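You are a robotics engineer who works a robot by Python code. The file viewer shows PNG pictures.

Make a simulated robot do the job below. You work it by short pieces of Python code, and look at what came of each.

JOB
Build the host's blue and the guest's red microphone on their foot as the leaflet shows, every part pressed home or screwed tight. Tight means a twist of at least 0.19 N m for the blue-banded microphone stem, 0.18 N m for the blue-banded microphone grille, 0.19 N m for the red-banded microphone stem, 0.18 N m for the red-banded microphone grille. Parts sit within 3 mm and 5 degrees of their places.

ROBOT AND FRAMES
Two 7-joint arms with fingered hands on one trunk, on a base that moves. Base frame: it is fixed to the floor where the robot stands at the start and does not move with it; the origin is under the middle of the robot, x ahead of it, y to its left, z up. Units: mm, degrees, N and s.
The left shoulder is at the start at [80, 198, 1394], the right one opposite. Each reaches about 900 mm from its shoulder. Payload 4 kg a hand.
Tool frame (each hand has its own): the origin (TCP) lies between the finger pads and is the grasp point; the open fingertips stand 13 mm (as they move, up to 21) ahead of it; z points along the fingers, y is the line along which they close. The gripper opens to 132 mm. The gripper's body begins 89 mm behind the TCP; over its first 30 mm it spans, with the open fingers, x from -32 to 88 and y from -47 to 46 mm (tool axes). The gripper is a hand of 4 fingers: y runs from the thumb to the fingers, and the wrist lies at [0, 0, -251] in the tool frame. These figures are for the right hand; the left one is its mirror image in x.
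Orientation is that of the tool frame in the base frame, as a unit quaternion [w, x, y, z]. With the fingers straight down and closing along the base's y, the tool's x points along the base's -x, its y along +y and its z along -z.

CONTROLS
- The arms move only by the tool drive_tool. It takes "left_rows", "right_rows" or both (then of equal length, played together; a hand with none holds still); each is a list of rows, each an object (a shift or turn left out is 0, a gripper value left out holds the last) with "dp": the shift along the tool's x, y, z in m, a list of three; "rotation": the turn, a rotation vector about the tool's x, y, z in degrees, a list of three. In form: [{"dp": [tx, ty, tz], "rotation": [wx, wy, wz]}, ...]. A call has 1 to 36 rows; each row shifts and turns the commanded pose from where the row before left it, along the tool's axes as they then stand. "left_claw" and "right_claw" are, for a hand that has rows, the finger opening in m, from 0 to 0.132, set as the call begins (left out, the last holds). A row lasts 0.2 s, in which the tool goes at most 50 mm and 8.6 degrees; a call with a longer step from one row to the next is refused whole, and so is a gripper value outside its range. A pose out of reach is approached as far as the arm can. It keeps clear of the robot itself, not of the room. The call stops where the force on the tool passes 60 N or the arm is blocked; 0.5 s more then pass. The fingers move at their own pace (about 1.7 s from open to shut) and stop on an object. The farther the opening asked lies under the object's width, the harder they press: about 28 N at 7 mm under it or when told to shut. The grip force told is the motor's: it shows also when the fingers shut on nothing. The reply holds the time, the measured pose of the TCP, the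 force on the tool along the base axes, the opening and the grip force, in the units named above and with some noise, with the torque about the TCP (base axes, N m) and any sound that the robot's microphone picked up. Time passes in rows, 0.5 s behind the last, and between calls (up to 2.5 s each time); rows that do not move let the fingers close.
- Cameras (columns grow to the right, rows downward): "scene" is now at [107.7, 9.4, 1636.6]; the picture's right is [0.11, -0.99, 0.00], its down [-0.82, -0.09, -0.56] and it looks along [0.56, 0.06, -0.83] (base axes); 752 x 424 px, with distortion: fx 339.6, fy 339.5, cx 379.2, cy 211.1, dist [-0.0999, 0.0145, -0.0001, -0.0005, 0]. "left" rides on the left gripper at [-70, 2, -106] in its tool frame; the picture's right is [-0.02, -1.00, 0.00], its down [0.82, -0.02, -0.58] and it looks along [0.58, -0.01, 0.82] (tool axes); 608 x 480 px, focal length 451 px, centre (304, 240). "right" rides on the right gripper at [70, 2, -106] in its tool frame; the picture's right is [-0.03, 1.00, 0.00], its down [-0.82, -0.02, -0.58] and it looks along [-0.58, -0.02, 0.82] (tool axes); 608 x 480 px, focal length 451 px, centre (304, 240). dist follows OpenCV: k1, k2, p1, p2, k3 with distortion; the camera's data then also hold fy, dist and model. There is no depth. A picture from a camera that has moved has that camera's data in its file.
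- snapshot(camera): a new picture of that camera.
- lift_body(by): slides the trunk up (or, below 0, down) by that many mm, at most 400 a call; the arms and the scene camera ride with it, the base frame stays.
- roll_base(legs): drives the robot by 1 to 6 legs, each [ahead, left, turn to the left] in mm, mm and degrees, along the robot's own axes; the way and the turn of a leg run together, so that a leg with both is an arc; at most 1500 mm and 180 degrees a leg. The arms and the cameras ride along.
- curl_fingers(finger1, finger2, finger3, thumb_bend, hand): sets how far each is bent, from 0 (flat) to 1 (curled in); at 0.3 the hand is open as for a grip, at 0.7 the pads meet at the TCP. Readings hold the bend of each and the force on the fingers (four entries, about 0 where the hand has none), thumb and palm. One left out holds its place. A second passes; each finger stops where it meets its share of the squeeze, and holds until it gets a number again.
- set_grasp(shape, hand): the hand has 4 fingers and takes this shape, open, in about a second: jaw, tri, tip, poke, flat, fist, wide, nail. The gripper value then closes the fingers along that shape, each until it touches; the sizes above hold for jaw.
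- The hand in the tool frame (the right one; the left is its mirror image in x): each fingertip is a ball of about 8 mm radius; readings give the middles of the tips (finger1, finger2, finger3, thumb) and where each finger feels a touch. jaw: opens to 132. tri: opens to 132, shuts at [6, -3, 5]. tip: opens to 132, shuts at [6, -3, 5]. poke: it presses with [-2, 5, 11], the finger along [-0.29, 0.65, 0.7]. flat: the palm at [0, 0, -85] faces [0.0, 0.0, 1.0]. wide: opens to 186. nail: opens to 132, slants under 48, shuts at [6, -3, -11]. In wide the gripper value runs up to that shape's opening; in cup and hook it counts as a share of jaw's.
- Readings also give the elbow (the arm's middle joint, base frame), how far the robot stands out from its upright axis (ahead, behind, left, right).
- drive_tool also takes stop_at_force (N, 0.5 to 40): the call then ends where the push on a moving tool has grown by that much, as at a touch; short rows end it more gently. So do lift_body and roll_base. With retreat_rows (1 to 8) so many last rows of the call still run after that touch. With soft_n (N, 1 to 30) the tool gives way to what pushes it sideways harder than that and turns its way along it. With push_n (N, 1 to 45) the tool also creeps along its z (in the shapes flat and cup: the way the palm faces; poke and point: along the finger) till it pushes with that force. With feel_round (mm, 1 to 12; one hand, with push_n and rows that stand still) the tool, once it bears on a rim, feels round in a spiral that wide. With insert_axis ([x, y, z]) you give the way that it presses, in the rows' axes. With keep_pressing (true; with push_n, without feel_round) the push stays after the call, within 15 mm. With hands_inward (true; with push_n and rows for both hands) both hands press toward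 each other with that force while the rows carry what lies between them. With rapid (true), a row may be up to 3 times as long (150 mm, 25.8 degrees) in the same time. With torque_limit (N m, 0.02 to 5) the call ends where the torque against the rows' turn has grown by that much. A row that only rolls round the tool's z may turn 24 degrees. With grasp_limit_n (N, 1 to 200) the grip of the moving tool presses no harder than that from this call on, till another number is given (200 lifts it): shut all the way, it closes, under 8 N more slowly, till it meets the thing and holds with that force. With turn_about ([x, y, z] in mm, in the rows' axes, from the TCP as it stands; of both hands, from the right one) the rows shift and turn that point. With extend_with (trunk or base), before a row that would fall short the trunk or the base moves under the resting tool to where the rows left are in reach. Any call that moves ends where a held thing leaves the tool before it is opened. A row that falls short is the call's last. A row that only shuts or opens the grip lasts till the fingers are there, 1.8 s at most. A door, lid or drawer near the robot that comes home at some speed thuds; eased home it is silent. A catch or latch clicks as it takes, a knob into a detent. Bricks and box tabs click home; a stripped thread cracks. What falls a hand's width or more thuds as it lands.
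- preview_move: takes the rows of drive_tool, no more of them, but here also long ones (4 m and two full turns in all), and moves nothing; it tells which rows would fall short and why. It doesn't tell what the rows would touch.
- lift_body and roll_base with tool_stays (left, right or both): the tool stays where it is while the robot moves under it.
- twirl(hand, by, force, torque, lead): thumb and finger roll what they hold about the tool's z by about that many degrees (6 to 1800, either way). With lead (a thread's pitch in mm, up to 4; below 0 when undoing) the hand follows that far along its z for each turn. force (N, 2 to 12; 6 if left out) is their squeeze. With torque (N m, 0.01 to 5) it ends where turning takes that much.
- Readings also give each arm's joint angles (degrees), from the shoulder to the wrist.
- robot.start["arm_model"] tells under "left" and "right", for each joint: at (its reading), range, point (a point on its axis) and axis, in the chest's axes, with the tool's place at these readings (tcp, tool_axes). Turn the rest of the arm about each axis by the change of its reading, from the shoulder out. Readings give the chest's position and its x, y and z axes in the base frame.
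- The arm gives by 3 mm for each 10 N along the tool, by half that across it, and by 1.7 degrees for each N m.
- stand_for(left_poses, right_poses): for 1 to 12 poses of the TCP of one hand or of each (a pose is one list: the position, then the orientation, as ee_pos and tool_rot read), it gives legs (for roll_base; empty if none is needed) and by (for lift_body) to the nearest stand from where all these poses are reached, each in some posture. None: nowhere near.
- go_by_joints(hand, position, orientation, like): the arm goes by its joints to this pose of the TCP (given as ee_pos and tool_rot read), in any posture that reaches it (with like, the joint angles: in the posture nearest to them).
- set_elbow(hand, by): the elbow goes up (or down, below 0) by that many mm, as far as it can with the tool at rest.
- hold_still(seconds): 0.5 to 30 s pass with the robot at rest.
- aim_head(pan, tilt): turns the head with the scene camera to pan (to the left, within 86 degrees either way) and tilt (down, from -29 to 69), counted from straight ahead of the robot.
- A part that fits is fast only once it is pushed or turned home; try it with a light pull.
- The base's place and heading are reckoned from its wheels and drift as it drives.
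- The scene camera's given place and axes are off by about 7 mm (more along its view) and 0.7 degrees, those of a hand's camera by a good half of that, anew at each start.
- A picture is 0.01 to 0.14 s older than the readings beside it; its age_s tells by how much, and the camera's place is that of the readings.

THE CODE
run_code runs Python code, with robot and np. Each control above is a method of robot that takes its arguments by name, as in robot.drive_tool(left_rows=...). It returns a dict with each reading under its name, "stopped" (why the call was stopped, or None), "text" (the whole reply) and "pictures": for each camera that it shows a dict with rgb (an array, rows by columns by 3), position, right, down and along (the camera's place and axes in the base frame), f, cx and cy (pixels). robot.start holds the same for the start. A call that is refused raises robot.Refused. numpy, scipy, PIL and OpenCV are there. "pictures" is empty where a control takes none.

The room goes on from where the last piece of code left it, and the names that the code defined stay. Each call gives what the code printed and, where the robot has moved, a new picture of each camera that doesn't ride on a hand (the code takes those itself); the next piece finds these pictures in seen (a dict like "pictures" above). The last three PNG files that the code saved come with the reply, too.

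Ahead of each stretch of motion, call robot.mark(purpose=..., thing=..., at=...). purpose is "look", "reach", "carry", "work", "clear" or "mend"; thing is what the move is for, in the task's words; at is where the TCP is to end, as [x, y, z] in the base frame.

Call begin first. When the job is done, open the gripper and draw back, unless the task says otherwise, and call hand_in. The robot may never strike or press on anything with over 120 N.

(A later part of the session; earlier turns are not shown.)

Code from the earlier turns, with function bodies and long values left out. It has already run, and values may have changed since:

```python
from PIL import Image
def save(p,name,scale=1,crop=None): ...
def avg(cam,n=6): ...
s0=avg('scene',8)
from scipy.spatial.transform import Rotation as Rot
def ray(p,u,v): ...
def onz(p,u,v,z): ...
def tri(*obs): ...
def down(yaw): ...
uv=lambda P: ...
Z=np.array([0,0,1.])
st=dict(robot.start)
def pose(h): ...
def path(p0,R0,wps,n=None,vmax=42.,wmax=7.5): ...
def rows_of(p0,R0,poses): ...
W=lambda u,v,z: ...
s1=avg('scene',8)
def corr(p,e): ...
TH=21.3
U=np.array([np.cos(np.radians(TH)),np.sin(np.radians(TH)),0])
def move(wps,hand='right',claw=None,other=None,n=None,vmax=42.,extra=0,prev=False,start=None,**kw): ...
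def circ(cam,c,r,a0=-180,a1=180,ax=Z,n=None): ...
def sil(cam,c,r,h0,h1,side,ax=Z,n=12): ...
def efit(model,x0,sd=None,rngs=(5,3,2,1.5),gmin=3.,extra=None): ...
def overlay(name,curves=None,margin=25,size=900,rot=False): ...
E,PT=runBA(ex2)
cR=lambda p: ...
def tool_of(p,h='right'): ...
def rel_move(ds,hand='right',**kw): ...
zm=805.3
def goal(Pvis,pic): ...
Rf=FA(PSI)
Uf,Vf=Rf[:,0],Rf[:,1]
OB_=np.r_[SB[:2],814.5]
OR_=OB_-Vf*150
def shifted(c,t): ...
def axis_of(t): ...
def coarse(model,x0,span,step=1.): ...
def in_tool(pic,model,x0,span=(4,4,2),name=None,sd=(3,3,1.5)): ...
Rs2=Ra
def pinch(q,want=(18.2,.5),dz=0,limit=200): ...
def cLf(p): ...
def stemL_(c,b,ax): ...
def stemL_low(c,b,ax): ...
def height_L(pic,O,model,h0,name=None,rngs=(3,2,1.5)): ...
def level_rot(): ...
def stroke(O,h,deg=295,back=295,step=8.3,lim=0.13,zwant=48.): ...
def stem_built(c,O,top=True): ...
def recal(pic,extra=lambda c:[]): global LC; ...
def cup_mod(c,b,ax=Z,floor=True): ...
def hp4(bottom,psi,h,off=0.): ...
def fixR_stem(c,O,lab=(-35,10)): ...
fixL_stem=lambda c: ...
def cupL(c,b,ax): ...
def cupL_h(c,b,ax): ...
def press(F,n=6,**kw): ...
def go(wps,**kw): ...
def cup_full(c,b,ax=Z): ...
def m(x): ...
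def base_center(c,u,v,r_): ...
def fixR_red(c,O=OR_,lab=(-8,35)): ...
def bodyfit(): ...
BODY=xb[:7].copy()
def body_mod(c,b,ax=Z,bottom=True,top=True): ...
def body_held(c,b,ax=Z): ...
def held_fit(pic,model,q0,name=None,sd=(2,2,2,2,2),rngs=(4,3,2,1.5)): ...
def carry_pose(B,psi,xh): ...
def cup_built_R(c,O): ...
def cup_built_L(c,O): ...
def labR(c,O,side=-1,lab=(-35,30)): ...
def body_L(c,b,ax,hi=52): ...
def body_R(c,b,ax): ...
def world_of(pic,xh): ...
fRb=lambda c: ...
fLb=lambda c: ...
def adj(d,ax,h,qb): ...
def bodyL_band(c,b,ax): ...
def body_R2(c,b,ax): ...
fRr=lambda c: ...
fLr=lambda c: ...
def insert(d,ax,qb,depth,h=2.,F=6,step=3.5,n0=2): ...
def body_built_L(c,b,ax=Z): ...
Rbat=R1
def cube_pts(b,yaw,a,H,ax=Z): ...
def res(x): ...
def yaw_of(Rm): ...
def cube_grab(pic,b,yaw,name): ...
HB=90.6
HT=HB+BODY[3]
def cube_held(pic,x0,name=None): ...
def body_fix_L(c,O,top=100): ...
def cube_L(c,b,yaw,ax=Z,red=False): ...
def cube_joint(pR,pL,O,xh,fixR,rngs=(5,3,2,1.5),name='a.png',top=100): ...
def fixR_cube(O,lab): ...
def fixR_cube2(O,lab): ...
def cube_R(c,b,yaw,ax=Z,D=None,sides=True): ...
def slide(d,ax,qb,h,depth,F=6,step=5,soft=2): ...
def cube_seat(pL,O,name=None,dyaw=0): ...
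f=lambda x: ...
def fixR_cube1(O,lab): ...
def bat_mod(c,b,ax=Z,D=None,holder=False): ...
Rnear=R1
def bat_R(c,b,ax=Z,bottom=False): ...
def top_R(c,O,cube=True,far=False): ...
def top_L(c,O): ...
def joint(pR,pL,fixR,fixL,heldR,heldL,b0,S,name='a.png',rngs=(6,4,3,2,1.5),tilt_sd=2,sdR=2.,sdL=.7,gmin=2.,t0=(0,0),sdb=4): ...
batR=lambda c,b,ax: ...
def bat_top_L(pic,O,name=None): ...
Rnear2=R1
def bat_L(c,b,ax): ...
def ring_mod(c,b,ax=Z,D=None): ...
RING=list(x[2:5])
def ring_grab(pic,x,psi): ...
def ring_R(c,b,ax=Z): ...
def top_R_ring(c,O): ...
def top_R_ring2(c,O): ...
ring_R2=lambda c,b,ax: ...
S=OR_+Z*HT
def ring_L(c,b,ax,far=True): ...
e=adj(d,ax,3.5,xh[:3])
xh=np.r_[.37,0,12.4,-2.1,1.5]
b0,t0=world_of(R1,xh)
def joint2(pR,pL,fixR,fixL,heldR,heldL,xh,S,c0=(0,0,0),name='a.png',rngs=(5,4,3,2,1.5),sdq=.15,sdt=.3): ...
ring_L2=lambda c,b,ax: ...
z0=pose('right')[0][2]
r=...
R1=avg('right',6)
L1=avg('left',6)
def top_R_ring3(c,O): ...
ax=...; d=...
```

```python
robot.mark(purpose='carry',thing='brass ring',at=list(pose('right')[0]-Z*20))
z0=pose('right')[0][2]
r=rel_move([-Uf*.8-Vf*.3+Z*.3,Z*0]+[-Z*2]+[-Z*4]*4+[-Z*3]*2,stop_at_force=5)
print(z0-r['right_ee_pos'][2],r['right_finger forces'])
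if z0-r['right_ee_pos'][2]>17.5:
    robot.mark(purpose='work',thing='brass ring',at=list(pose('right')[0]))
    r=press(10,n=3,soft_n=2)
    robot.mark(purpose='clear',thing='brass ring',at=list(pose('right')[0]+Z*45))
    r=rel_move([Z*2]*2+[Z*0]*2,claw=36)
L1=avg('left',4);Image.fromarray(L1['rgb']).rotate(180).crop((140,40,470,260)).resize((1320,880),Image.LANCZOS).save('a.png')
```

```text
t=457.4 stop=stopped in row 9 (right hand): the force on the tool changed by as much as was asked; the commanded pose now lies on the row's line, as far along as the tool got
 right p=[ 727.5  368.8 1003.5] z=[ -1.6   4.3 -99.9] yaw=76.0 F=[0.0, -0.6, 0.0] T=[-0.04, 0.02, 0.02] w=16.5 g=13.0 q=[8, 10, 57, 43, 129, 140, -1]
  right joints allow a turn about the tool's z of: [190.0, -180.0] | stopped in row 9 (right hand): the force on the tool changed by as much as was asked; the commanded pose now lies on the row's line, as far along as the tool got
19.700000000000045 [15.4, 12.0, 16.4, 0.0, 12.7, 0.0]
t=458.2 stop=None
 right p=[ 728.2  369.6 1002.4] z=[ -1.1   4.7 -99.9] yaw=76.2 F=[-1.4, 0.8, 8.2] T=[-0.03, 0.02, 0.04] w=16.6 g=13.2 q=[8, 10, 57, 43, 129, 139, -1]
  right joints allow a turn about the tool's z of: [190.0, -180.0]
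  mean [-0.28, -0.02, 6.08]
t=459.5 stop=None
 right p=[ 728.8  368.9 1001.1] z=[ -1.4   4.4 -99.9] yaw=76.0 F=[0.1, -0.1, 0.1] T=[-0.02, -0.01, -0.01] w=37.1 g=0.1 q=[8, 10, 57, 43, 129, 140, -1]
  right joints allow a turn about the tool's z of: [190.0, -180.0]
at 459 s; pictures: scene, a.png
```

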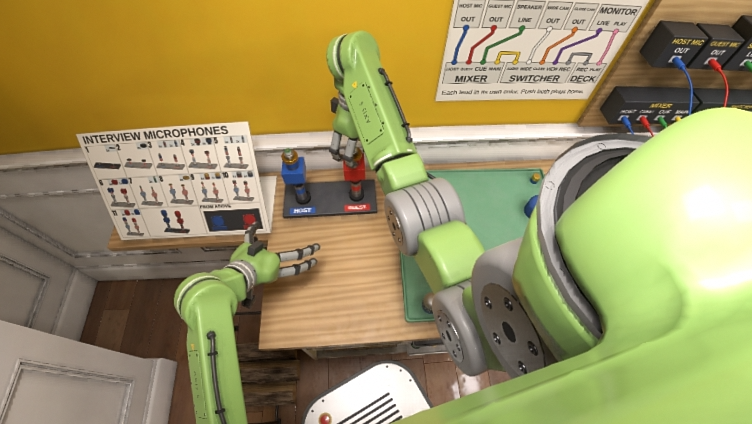

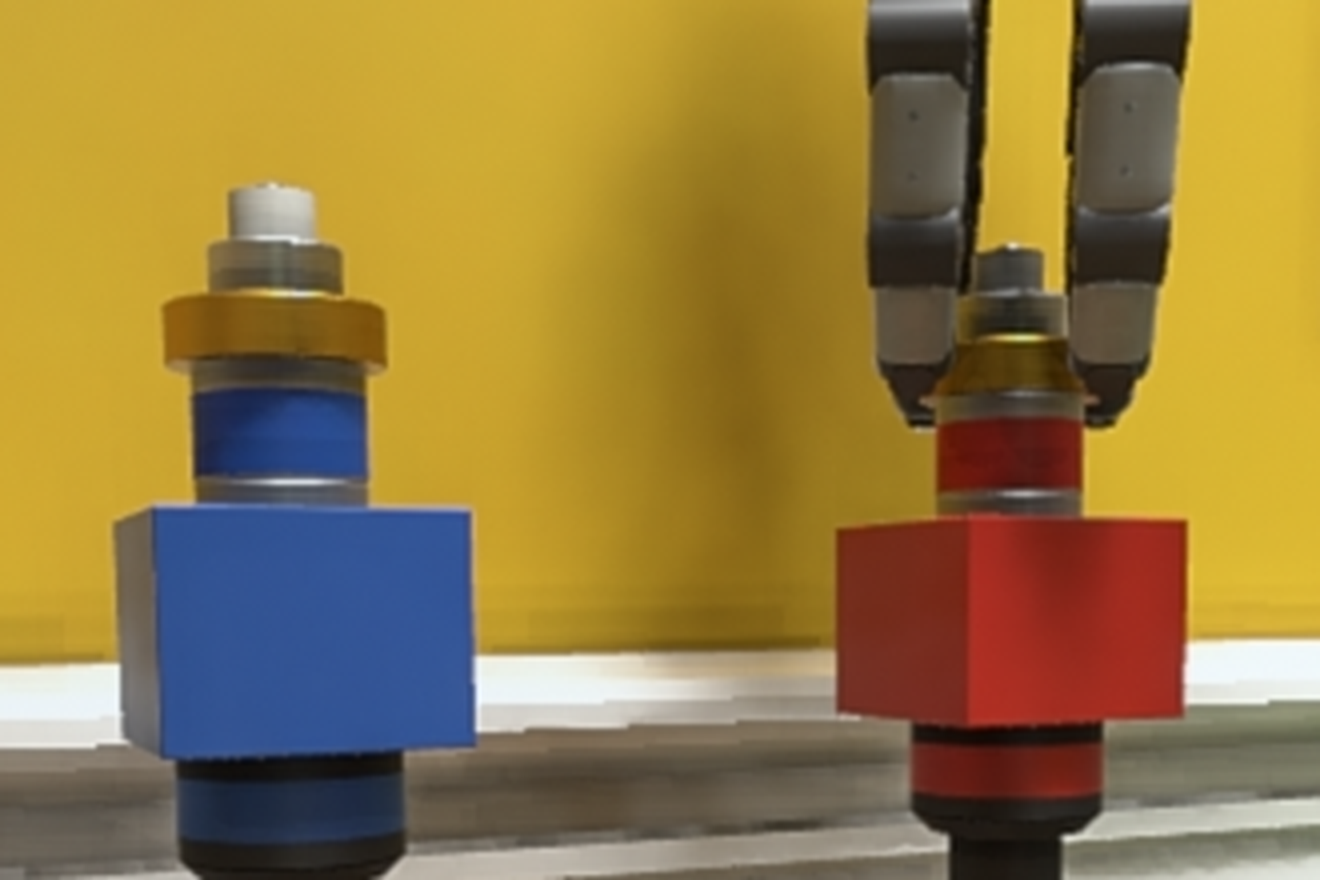

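```python
def cap_mod(c,b,ax=Z,D=None,top=True,sides=True):
    r,H,hb,rt=D if D is not None else CAP
    o=[(c,circ(c,b,r,-65,65,ax=ax)),(c,circ(c,b+ax*hb,r,-65,65,ax=ax))]
    if top: o+=[(c,circ(c,b+ax*H,rt,110,250,ax=ax))]
    if sides: o+=[(c,sil(c,b,r,2,H-4,s,ax=ax,n=10)) for s in(1,-1)]
    return o
c1,c2,c3=cR(Rnear),cR(Rnear2),cR(Rbat)
T=tri((c1,331/1.5,530/1.5),(c2,528/1.5,383/1.5));print(uv(T[0]),T[1]);T=T[0]
def m(x):
    b=np.array([x[0],x[1],zm]);return cap_mod(c1,b,D=x[2:6])+cap_mod(c2,b+x[6:9],D=x[2:6],top=False,sides=False)+[(c2,sil(c2,b+x[6:9],x[2],2,20,-1)),(c2,circ(c2,b+x[6:9]+Z*x[3],x[5],170,260))]
x0=np.r_[T[:2],11,26,10,10.5,0,0,0];x0=coarse(m,x0,(3,3,0,3,2))
x=efit(m,x0,sd=[3,3,2,3,3,2,2,2,1],rngs=(4,3,2,1.5),gmin=2);print(x,efit.q);overlay('a.png',size=600)
CAP=list(x[2:6]);kR=np.array([x[0],x[1],zm]);print(uv(kR))
c=cR(Rs2);kB=onz(c,294/1.6,622/1.6,zm+CAP[1]);kB[2]=zm
x=efit(lambda x:cap_mod(c,np.r_[x,zm]),kB[:2],rngs=(4,3,2,1.5),gmin=2);kB=np.r_[x,zm];print(uv(kB),efit.q);overlay('b.png',size=500)
cs=corr(s1,E['scene']) if 'scene' in E else s1
for nm,px in(('mixer corner',(960/2,170/2)),('panel',(935/2,200/2))):
    o,dd=ray(cs,*px)
    for u_ in(880,910,940): print(nm,uv(o+dd*(u_-o@U)/(dd@U)))
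```

```text
[ 520.22 -144.86  834.3 ] [0.34430374925900686, 0.3443037492589757]
[535.76  59.58  11.31  25.87  11.41   9.42   0.45  -0.85  -0.53] n=117/136 med=0.11 in=0.94
[ 520.81 -139.1   805.3 ]
[ 833.95 -454.19  805.3 ] n=76/76 med=0.13 in=0.95
mixer corner [ 880.   -562.84 1039.48]
mixer corner [ 910.   -583.57 1016.47]
mixer corner [ 940.   -604.3   993.45]
panel [ 880.   -533.35  989.63]
panel [ 910.   -552.93  964.67]
panel [ 940.   -572.51  939.71]
at 459 s; pictures: a.png, b.png
```

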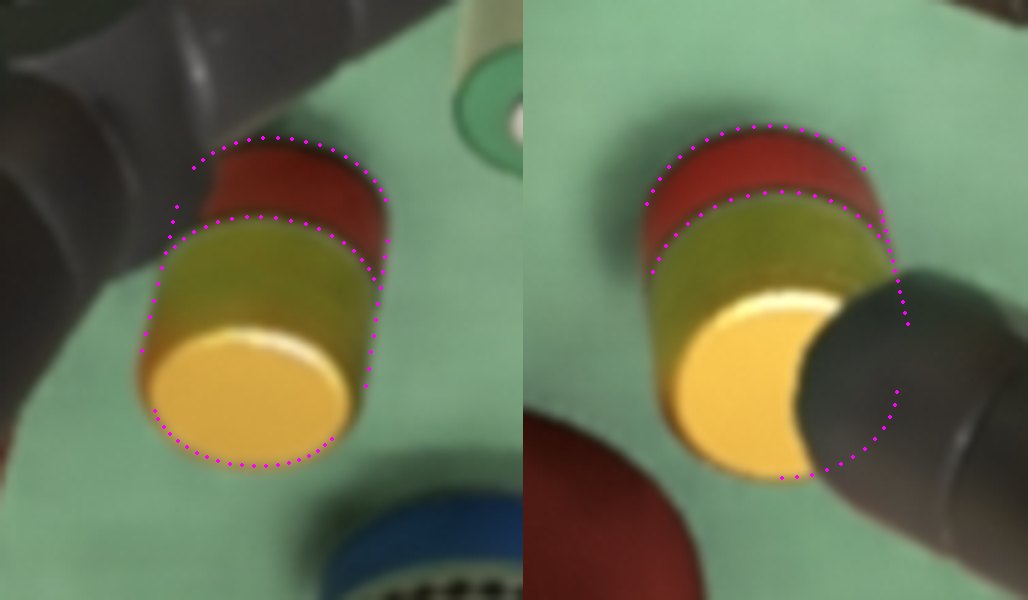

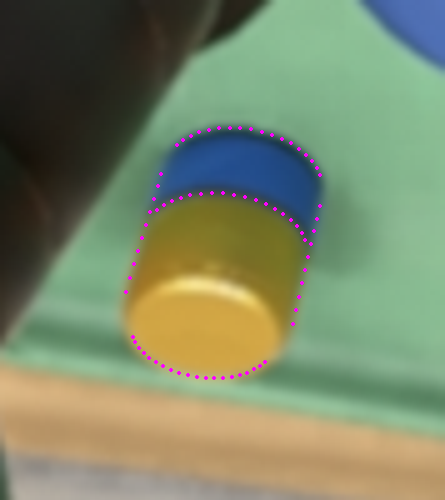

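```python
def tilt_pose(pt,psi,th,q=(18.2,0,5)):
    """tool point q at pt; th>0 leans the wrist toward the camera's side"""
    Rm=down(TH+psi)@Rot.from_euler('y',-th,degrees=True).as_matrix();return np.array(pt,float)-Rm@np.array(q,float),Rm
def pvw(wps,vmax=45):
    p0,R0_=pose('right');return robot.preview_move(right_rows=rows_of(p0,R0_,path(p0,R0_,wps,vmax=vmax)))['text'].split('\n')[0][:260]
p0,R0_=pose('right');print(st['chest position'],st['trunk travel left (down, up)'])
for th in(16,20,24,28):
  for ps in(-35,-25):
    wps=[(p0+Z*45,R0_),(W(790,-60,1040),down(TH+30)),tilt_pose(W(790,-330,940),ps+10,th*.7),tilt_pose(kB+Z*55,ps,th),tilt_pose(kB+Z*16,ps,th)]
    print(th,ps,pvw(wps))
```

```text
[142.0, 133.3, 1383.2] [-793.0, 47.0]
16 -35 right hand would fall short: row 20 (row 20: joint 5 at its end (1 is at the shoulder); short by 10.0 mm and 0.0 degrees; the last pose is in reach with the trunk moved by -150.0 mm; with extend_with the robot looks for a place from which the rows are in reach
16 -25 right hand would fall short: row 19 (row 19: joint 5 at its end (1 is at the shoulder); short by 21.0 mm and 0.0 degrees; the last pose is in reach with the trunk moved by -150.0 mm; with extend_with the robot looks for a place from which the rows are in reach
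20 -35 every row is in reach
20 -25 right hand would fall short: row 18, 19 (row 18: joint 5 at its end (1 is at the shoulder); short by 4.0 mm and 0.0 degrees; another posture of the arm reaches the last pose; with extend_with the robot looks for a place from which the rows are in reach)
24 -35 every row is in reach
24 -25 right hand would fall short: row 18, 19 (row 18: joint 5 at its end (1 is at the shoulder); short by 17.0 mm and 1.0 degrees; another posture of the arm reaches the last pose; with extend_with the robot looks for a place from which the rows are in reach)
28 -35 every row is in reach
28 -25 right hand would fall short: row 17, 18, 19 (row 17: joint 5 at its end (1 is at the shoulder); short by 9.0 mm and 1.0 degrees; another posture of the arm reaches the last pose; with extend_with the robot looks for a place from which the rows are in reach)
at 459 s; pictures: scene
```

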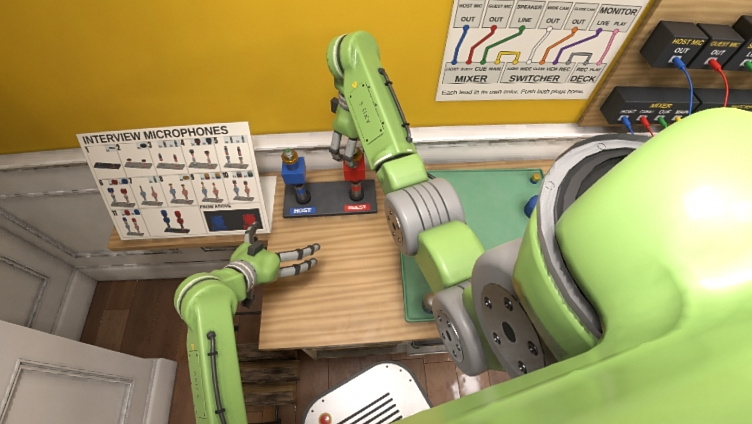

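```python
PS,TT=-41,23
wps=[(p0+Z*25,R0_),(p0+Z*46,down(TH+54)),(W(790,-60,1040),down(TH+25)),tilt_pose(W(785,-320,945),-25,15),tilt_pose(kB+Z*55,PS,TT)]
print(pvw(wps+[tilt_pose(kB+Z*14,PS,TT)]))
robot.mark(purpose='reach',thing='blue capsule',at=list(wps[-1][0]))
go(wps,extra=2)
R1=avg('right',4);save(R1,'b.png',1.5)
q,x=in_tool(R1,cap_mod,kB,span=(6,6,3),name='a.png')
Lref6=avg('left',5)
```

```text
every row is in reach
t=463.6 stop=None
 right p=[ 954.1 -125.   872.7] z=[ 36.9 -13.3 -92. ] yaw=-20.0 F=[-0.2, -0.2, 0.1] T=[-0.04, -0.01, -0.01] w=36.6 g=0.0 q=[62, 33, 14, 41, 157, 76, 74]
  right joints allow a turn about the tool's z of: [100.0, -250.0]
seen at [ 941.37 -120.53  806.24] in tool [38.79 -0.56 54.11] n=63/76 med=0.17 in=0.86
at 464 s; pictures: scene, b.png, a.png
```

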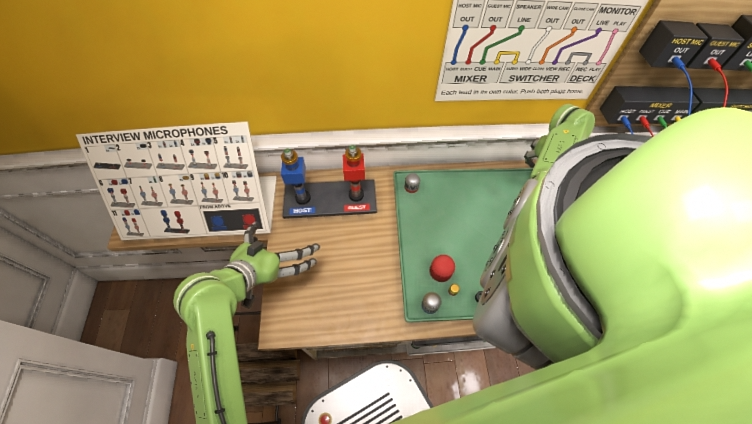

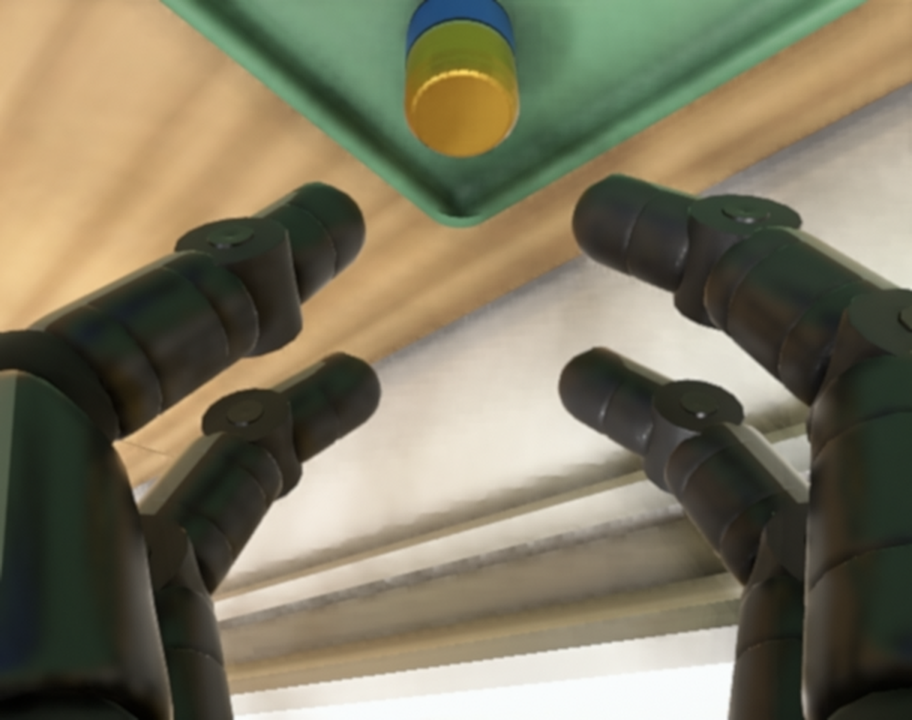

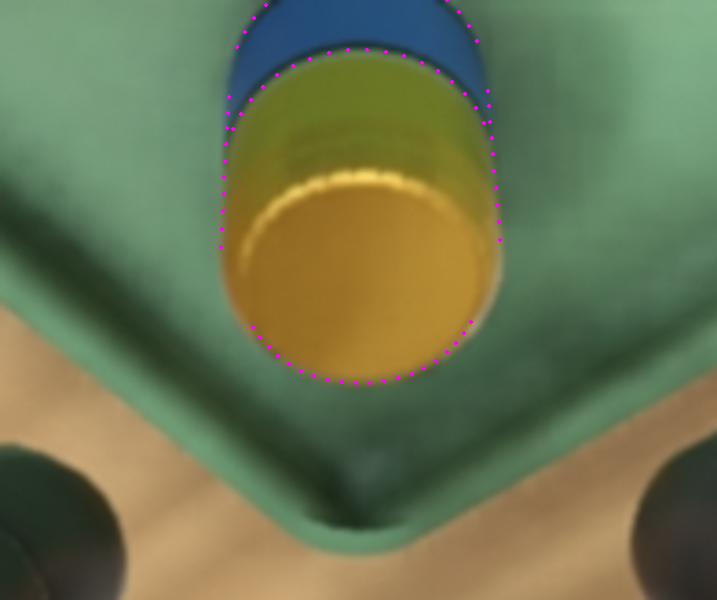

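```python
e=tilt_pose(x+Z*17,PS,TT);tgt=goal(e[0],R1)
robot.mark(purpose='reach',thing='blue capsule',at=list(tgt))
go([(tgt+Z*22,e[1]),(tgt,e[1])],vmax=18,extra=2)
R1=avg('right',4);save(R1,'b.png',1.5)
q,x=in_tool(R1,cap_mod,x,span=(3,3,2),name='a.png')
tp,tR=tool_of(R1);qq=tR.T@(x+Z*17-tp);print('grip point in tool',qq)
```

```text
t=464.9 stop=None
 right p=[ 955.2 -127.3  834.8] z=[ 36.7 -13.2 -92.1] yaw=-19.3 F=[0.7, 0.4, 0.4] T=[0.01, -0.04, -0.01] w=36.6 g=0.2 q=[62, 39, 6, 34, 160, 66, 76]
  right joints allow a turn about the tool's z of: [90.0, -250.0]
seen at [ 941.35 -121.57  806.69] in tool [25.3   0.51 20.33] n=75/76 med=0.14 in=0.88
grip point in tool [18.74  0.48  4.65]
at 465 s; pictures: scene, b.png, a.png
```

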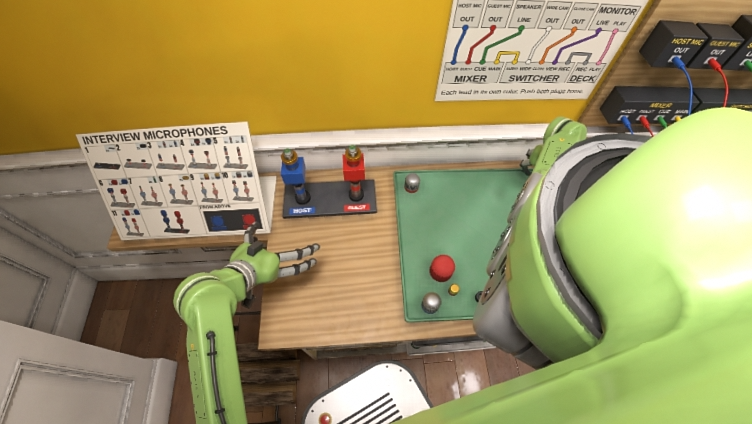

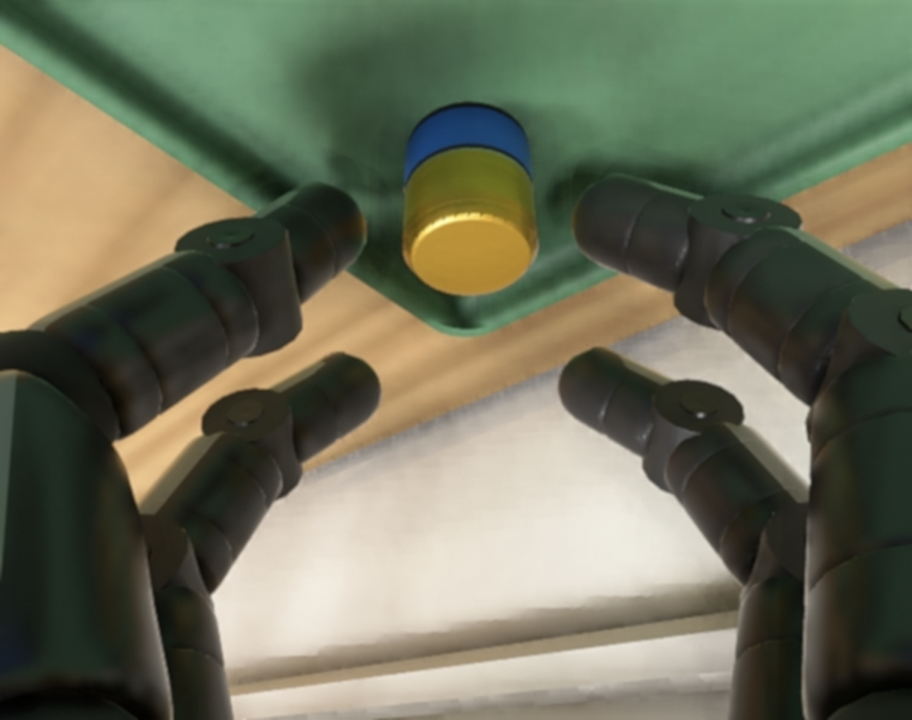

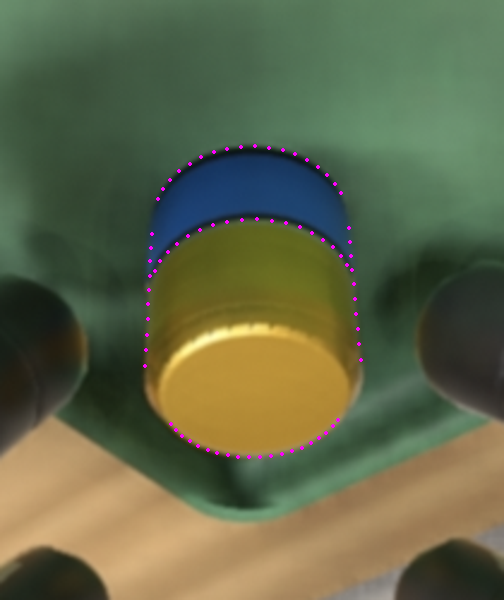

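```python
def rot_to(a,b):
    w=np.cross(a,b);s=np.linalg.norm(w);return Rot.from_rotvec(w/(s+1e-12)*np.arctan2(s,np.dot(a,b))).as_matrix()
def carry_pose(B,psi,xh):
    a=np.array([np.tan(np.radians(xh[3])),np.tan(np.radians(xh[4])),-1.]);a/=np.linalg.norm(a)
    Rm=down(TH+psi)@rot_to(a,np.array([0,0,-1.]))
    return np.array(B,float)-Rm@np.array(xh[:3]),Rm
r=pinch(qq,want=(18.4,0),limit=22)
R2=avg('right',4);save(R2,'b.png',1.5)
def cap_R(c,b,ax):
    r_,H,hb,rt=CAP
    return [(c,circ(c,b,r_,-60,60,ax=ax)),(c,circ(c,b+ax*hb,r_,-55,55,ax=ax)),(c,circ(c,b+ax*H,rt,115,245,ax=ax))]
xh=held_fit(R2,cap_R,[25,0,20,-23,0],'a.png',sd=(2,2,1,2,2))
```

```text
t=467.1 stop=None
 right p=[ 955.7 -126.8  835.3] z=[ 36.7 -13.  -92.1] yaw=-19.4 F=[0.2, -0.4, 0.3] T=[0.0, 0.01, 0.02] w=12.3 g=22.0 q=[62, 39, 6, 34, 160, 66, 76]
  right joints allow a turn about the tool's z of: [90.0, -250.0]
  ff [19.1, 0.0, 0.0, 0.1, 19.1, 0.0] [[17.9, 14.5, 4.5], [-18.6, 5.5, 4.3], [-17.7, -3.2, 5.8], [17.6, -17.8, 3.8]]
held: bottom in tool [25.59 -0.53 19.85] lean of top to tool x,y [-22.18   0.04] n=50/50 med=0.06 in=0.96
at 467 s; pictures: scene, b.png, a.png
```

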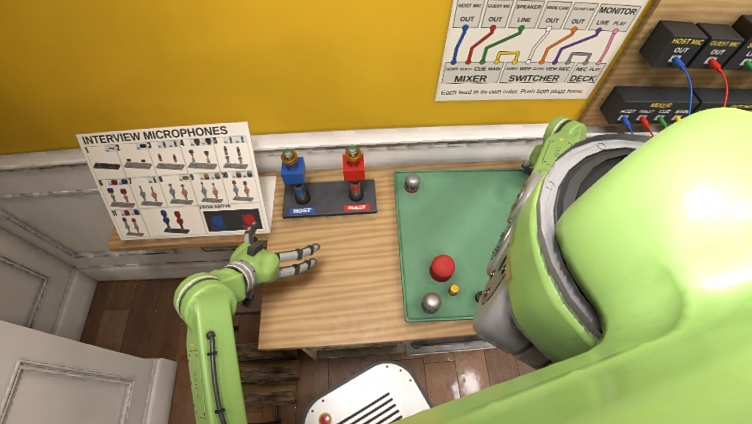

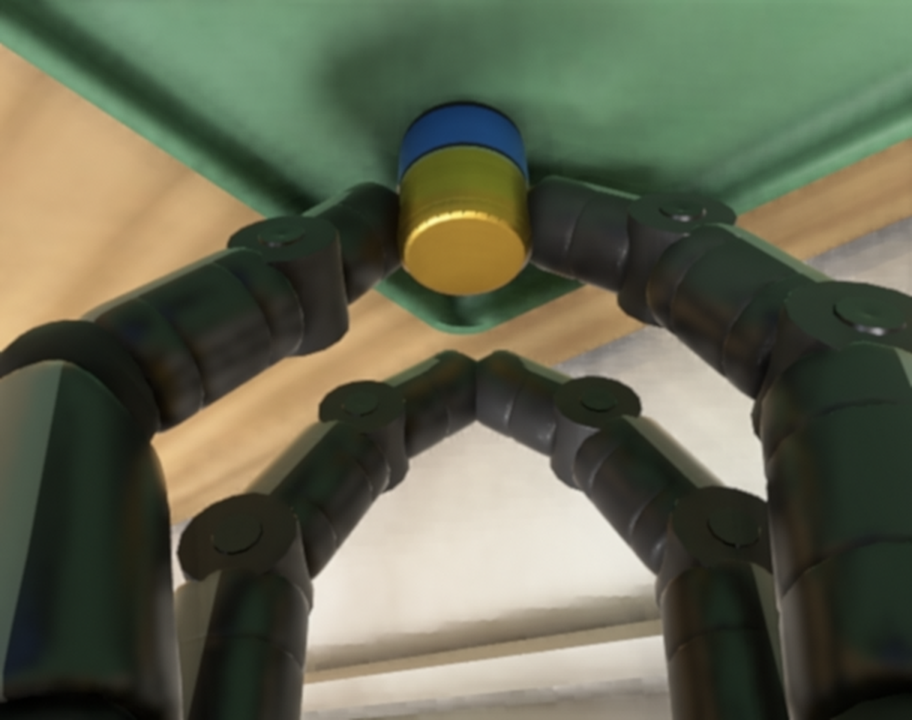

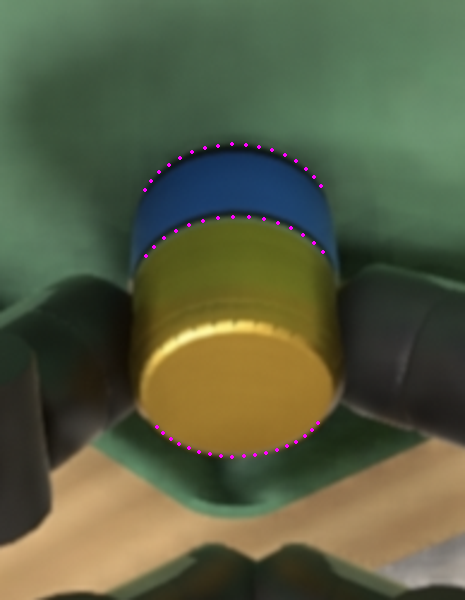

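```python
S=OB_+Z*HT;xq=np.r_[xh[:3],-22.7,0];p0,R0_=pose('right')
end=carry_pose(S+Z*19,100,xq)
wps=[(p0+Z*25,R0_),carry_pose(W(805,-390,890),-33,xq),carry_pose(W(765,-80,1005),25,xq),carry_pose(W(770,130,1050),80,xq),carry_pose(S+Z*33-Vf*8-Uf*5,100,xq),end]
print(pvw(wps+[carry_pose(S-Z*5,100,xq)]))
robot.mark(purpose='carry',thing='blue capsule',at=list(end[0]))
r=go(wps,extra=3);print(r['right_finger forces'])
R1=avg('right',5);L1=avg('left',5);save(R1,'b.png',3,crop=(190,0,440,250));Image.fromarray(L1['rgb']).rotate(180).crop((140,10,280,170)).resize((840,960),Image.LANCZOS).save('c.png')
xh=held_fit(R1,cap_R,xh,sd=(2,2,1,2,2))
```

```text
every row is in reach
t=473.5 stop=None
 right p=[ 668.4  527.  1054.5] z=[-20.   32.9 -92.3] yaw=121.2 F=[-0.2, 0.3, -0.3] T=[0.0, 0.01, 0.0] w=12.5 g=22.3 q=[0, 26, 45, 40, 155, 130, -26]
  right joints allow a turn about the tool's z of: [200.0, -150.0]
[19.5, 0.1, 0.0, 0.0, 19.3, 0.0]
held: bottom in tool [25.74 -0.72 20.52] lean of top to tool x,y [-23.57   0.92] n=48/50 med=0.12 in=0.83
at 474 s; pictures: scene, b.png, c.png
```

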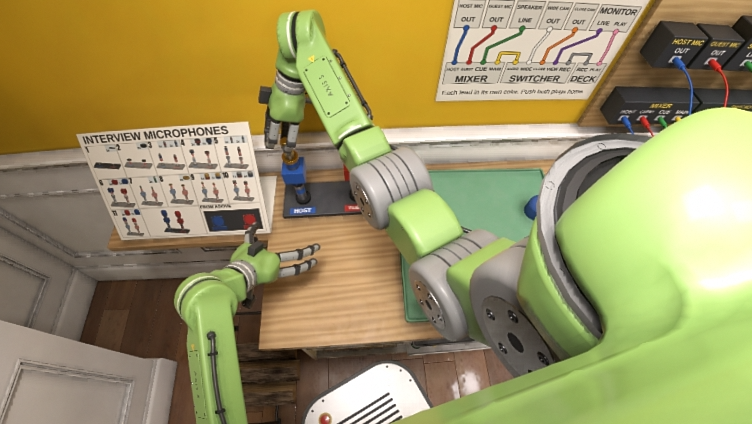

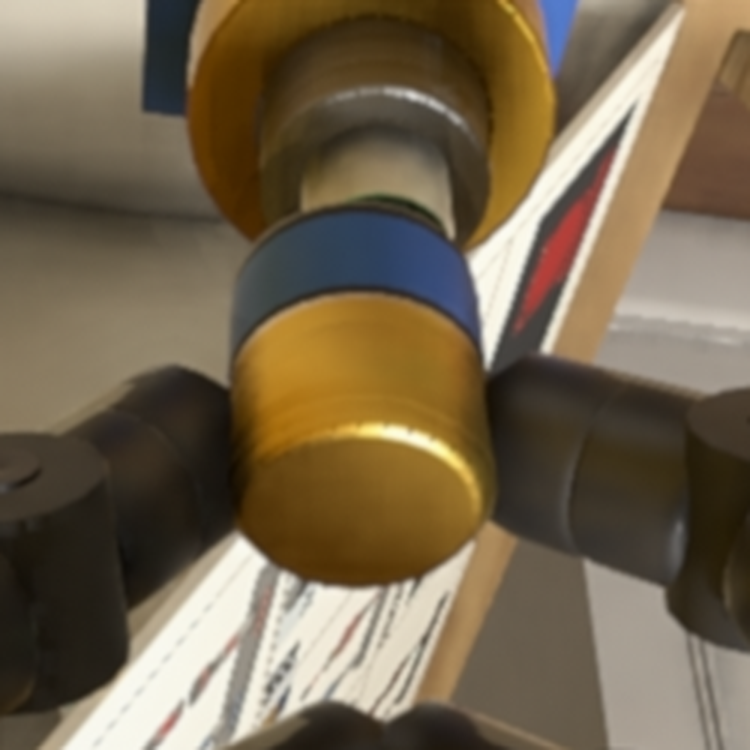

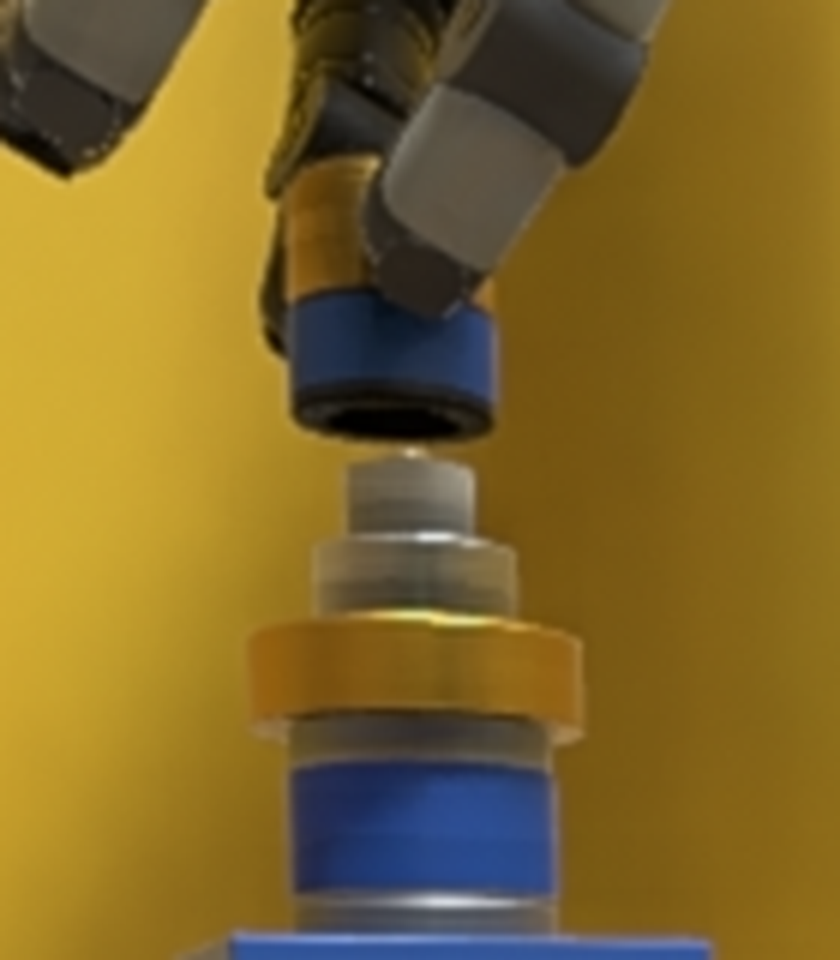

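```python
def tip_R(c,O,ring=True):
    ro,rn,rb,H,hs,b0,b1=BODY;t=O+Z*HT
    o=[(c,sil(c,t,7.05,.8,7,s,n=8)) for s in(1,-1)]+[(c,sil(c,t,rn,-7,-1,s,n=8)) for s in(1,-1)]+[(c,circ(c,t,7.3,-50,50)),(c,circ(c,t+Z*8.9,7.05,-35,35)),(c,circ(c,t-Z*9.6,rn+.2,-50,50))]
    if ring: o+=[(c,circ(c,t-Z*10.2,19.1,s*75,s*125)) for s in(1,-1)]
    return o
def tip_L(c,O,bat=True):
    ro,rn,rb,H,hs,b0,b1=BODY;b=O+Z*HB;t=O+Z*HT
    o=[(c,circ(c,b+Z*b1,ro,-55,55))]+[(c,sil(c,b,ro,60,79,s)) for s in(1,-1)]+[(c,sil(c,t,rn,-7,-1,s,n=8)) for s in(1,-1)]
    if bat: o+=[(c,sil(c,t,7.0,2,8,s,n=12)) for s in(1,-1)]
    return o
def cap_L(c,b,ax,far=True):
    r_,H,hb,rt=CAP
    o=[(c,sil(c,b,r_,1,9,s,ax=ax,n=10)) for s in(1,-1)]+[(c,circ(c,b+ax*hb,r_,-75,-15,ax=ax)),(c,circ(c,b+ax*hb,r_,15,75,ax=ax))]
    if far: o+=[(c,circ(c,b,r_-.3,110,250,ax=ax))]
    return o
b0,t0=world_of(R1,xh);print(Rf.T@(b0-S),t0)
d,ax=joint2(R1,L1,lambda c:tip_R(c,OB_),lambda c:tip_L(c,OB_),cap_R,cap_L,xh,S,c0=(0,0,-2),rngs=(3,2,1.5),sdq=.5,sdt=1)
```

```text
[ 2.53 -0.22 17.2 ] [-0.86  0.75]
camR [-0.92  1.68 -2.07] camL [-0.    0.61 -0.96] slip [-0.5  -0.07 -0.05] | held rel. (u,v,z): [ 1.76  1.78 15.08] tilt [0.62 0.58] n=255/269 med=0.25 in=0.75
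at 474 s; pictures: a.png
```

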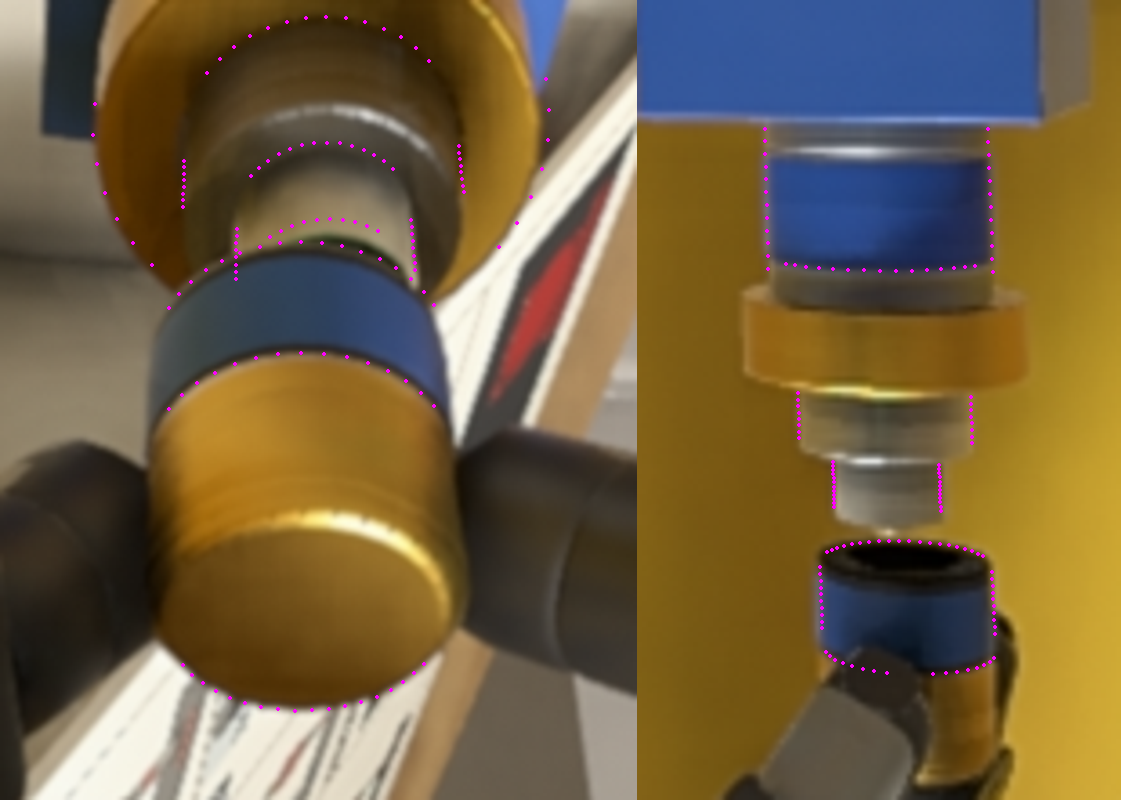

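```python
xh=np.r_[xh[:3]+tool_of(R1)[1].T@joint.x[6:9],xh[3:]]
e=adj(d,axis_of([.3,.55]),12,xh[:3])
robot.mark(purpose='carry',thing='blue capsule',at=list(e[0]))
move([e],n=3,extra=2)
R1=avg('right',5);L1=avg('left',5)
tipR2=lambda O:(lambda c:[o for i,o in enumerate(tip_R(c,O,False)) if i!=5])
d,ax=joint2(R1,L1,tipR2(OB_),lambda c:tip_L(c,OB_),cap_R,lambda c,b,ax:cap_L(c,b,ax,False),xh,S,c0=(0,1,-2),rngs=(3,2,1.5),sdq=.3,sdt=1)
```

```text
t=474.7 stop=None
 right p=[ 666.7  524.3 1051.9] z=[-19.8  33.9 -92. ] yaw=121.3 F=[0.2, 0.1, -0.6] T=[0.0, 0.0, 0.0] w=12.5 g=22.3 q=[1, 25, 45, 41, 156, 130, -26]
  right joints allow a turn about the tool's z of: [200.0, -150.0]
camR [ 1.33 -0.12 -2.79] camL [-0.    0.59 -0.97] slip [ 0.2   0.81 -0.25] | held rel. (u,v,z): [ 0.95 -0.58 12.89] tilt [-1.62 -1.23] n=203/225 med=0.20 in=0.74
at 475 s; pictures: scene, a.png
```

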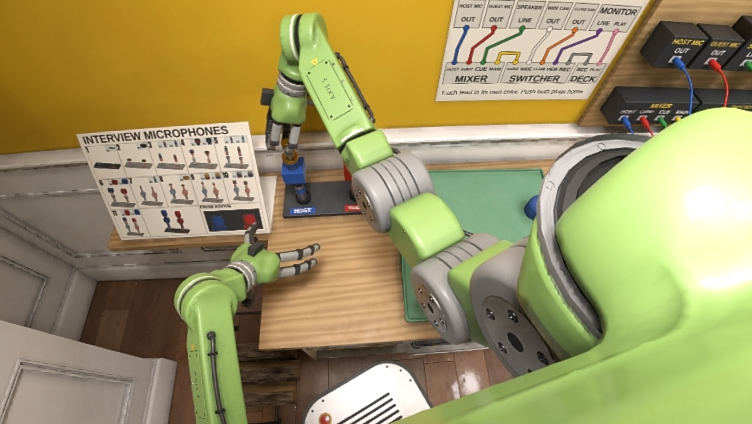

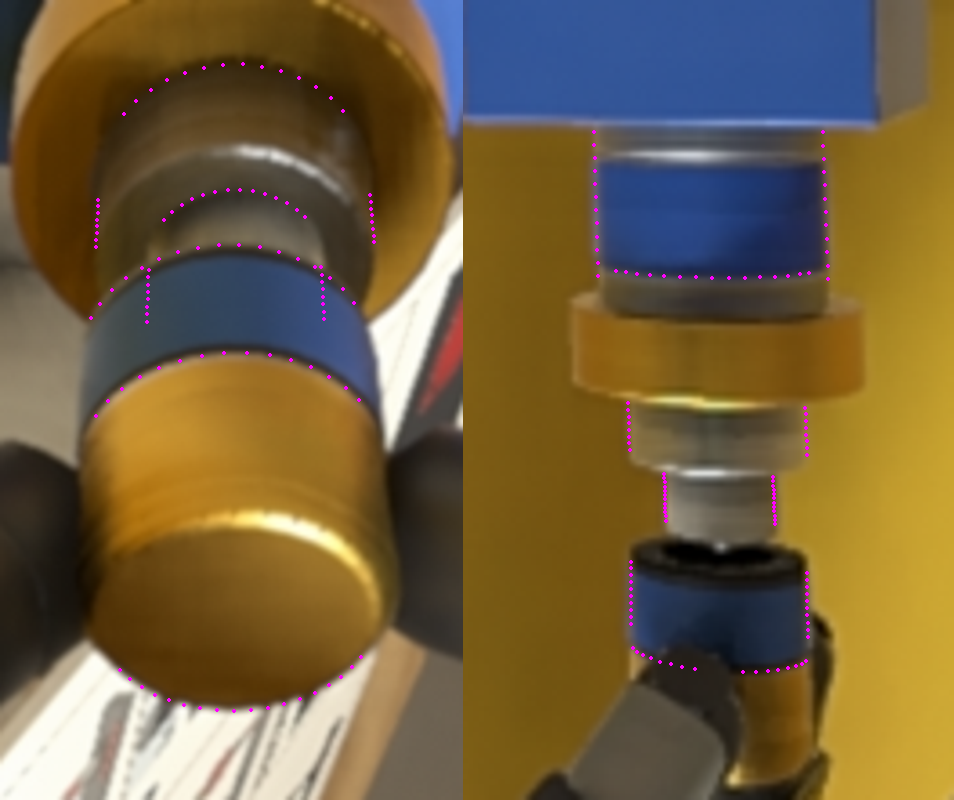

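```python
robot.mark(purpose='carry',thing='blue capsule',at=list(pose('right')[0]-Z*13))
z0=pose('right')[0][2]
r=rel_move([-Uf*.75+Vf*.4-Z*1.]+[-Z*2.5]*7,stop_at_force=6)
print(z0-r['right_ee_pos'][2],r['right_finger forces'])
R1=avg('right',4);L1=avg('left',4);save(R1,'b.png',3,crop=(190,0,440,250));Image.fromarray(L1['rgb']).rotate(180).crop((140,30,280,170)).resize((840,840),Image.LANCZOS).save('c.png')
```

```text
t=477.0 stop=stopped in row 8 (right hand): the force on the tool changed by as much as was asked; the commanded pose now lies on the row's line, as far along as the tool got
 right p=[ 666.7  523.9 1038.2] z=[-19.8  33.9 -92. ] yaw=121.3 F=[-0.5, -0.2, 2.3] T=[-0.02, 0.04, -0.01] w=12.6 g=21.6 q=[1, 25, 44, 41, 157, 128, -25]
  right joints allow a turn about the tool's z of: [200.0, -150.0] | heard: snap | stopped in row 8 (right hand): the force on the tool changed by as much as was asked; the commanded pose now lies on the row's line, as far along as the tool got
13.700000000000045 [21.2, 0.0, 0.0, 0.0, 20.8, 0.0]
at 477 s; pictures: scene, b.png, c.png
```

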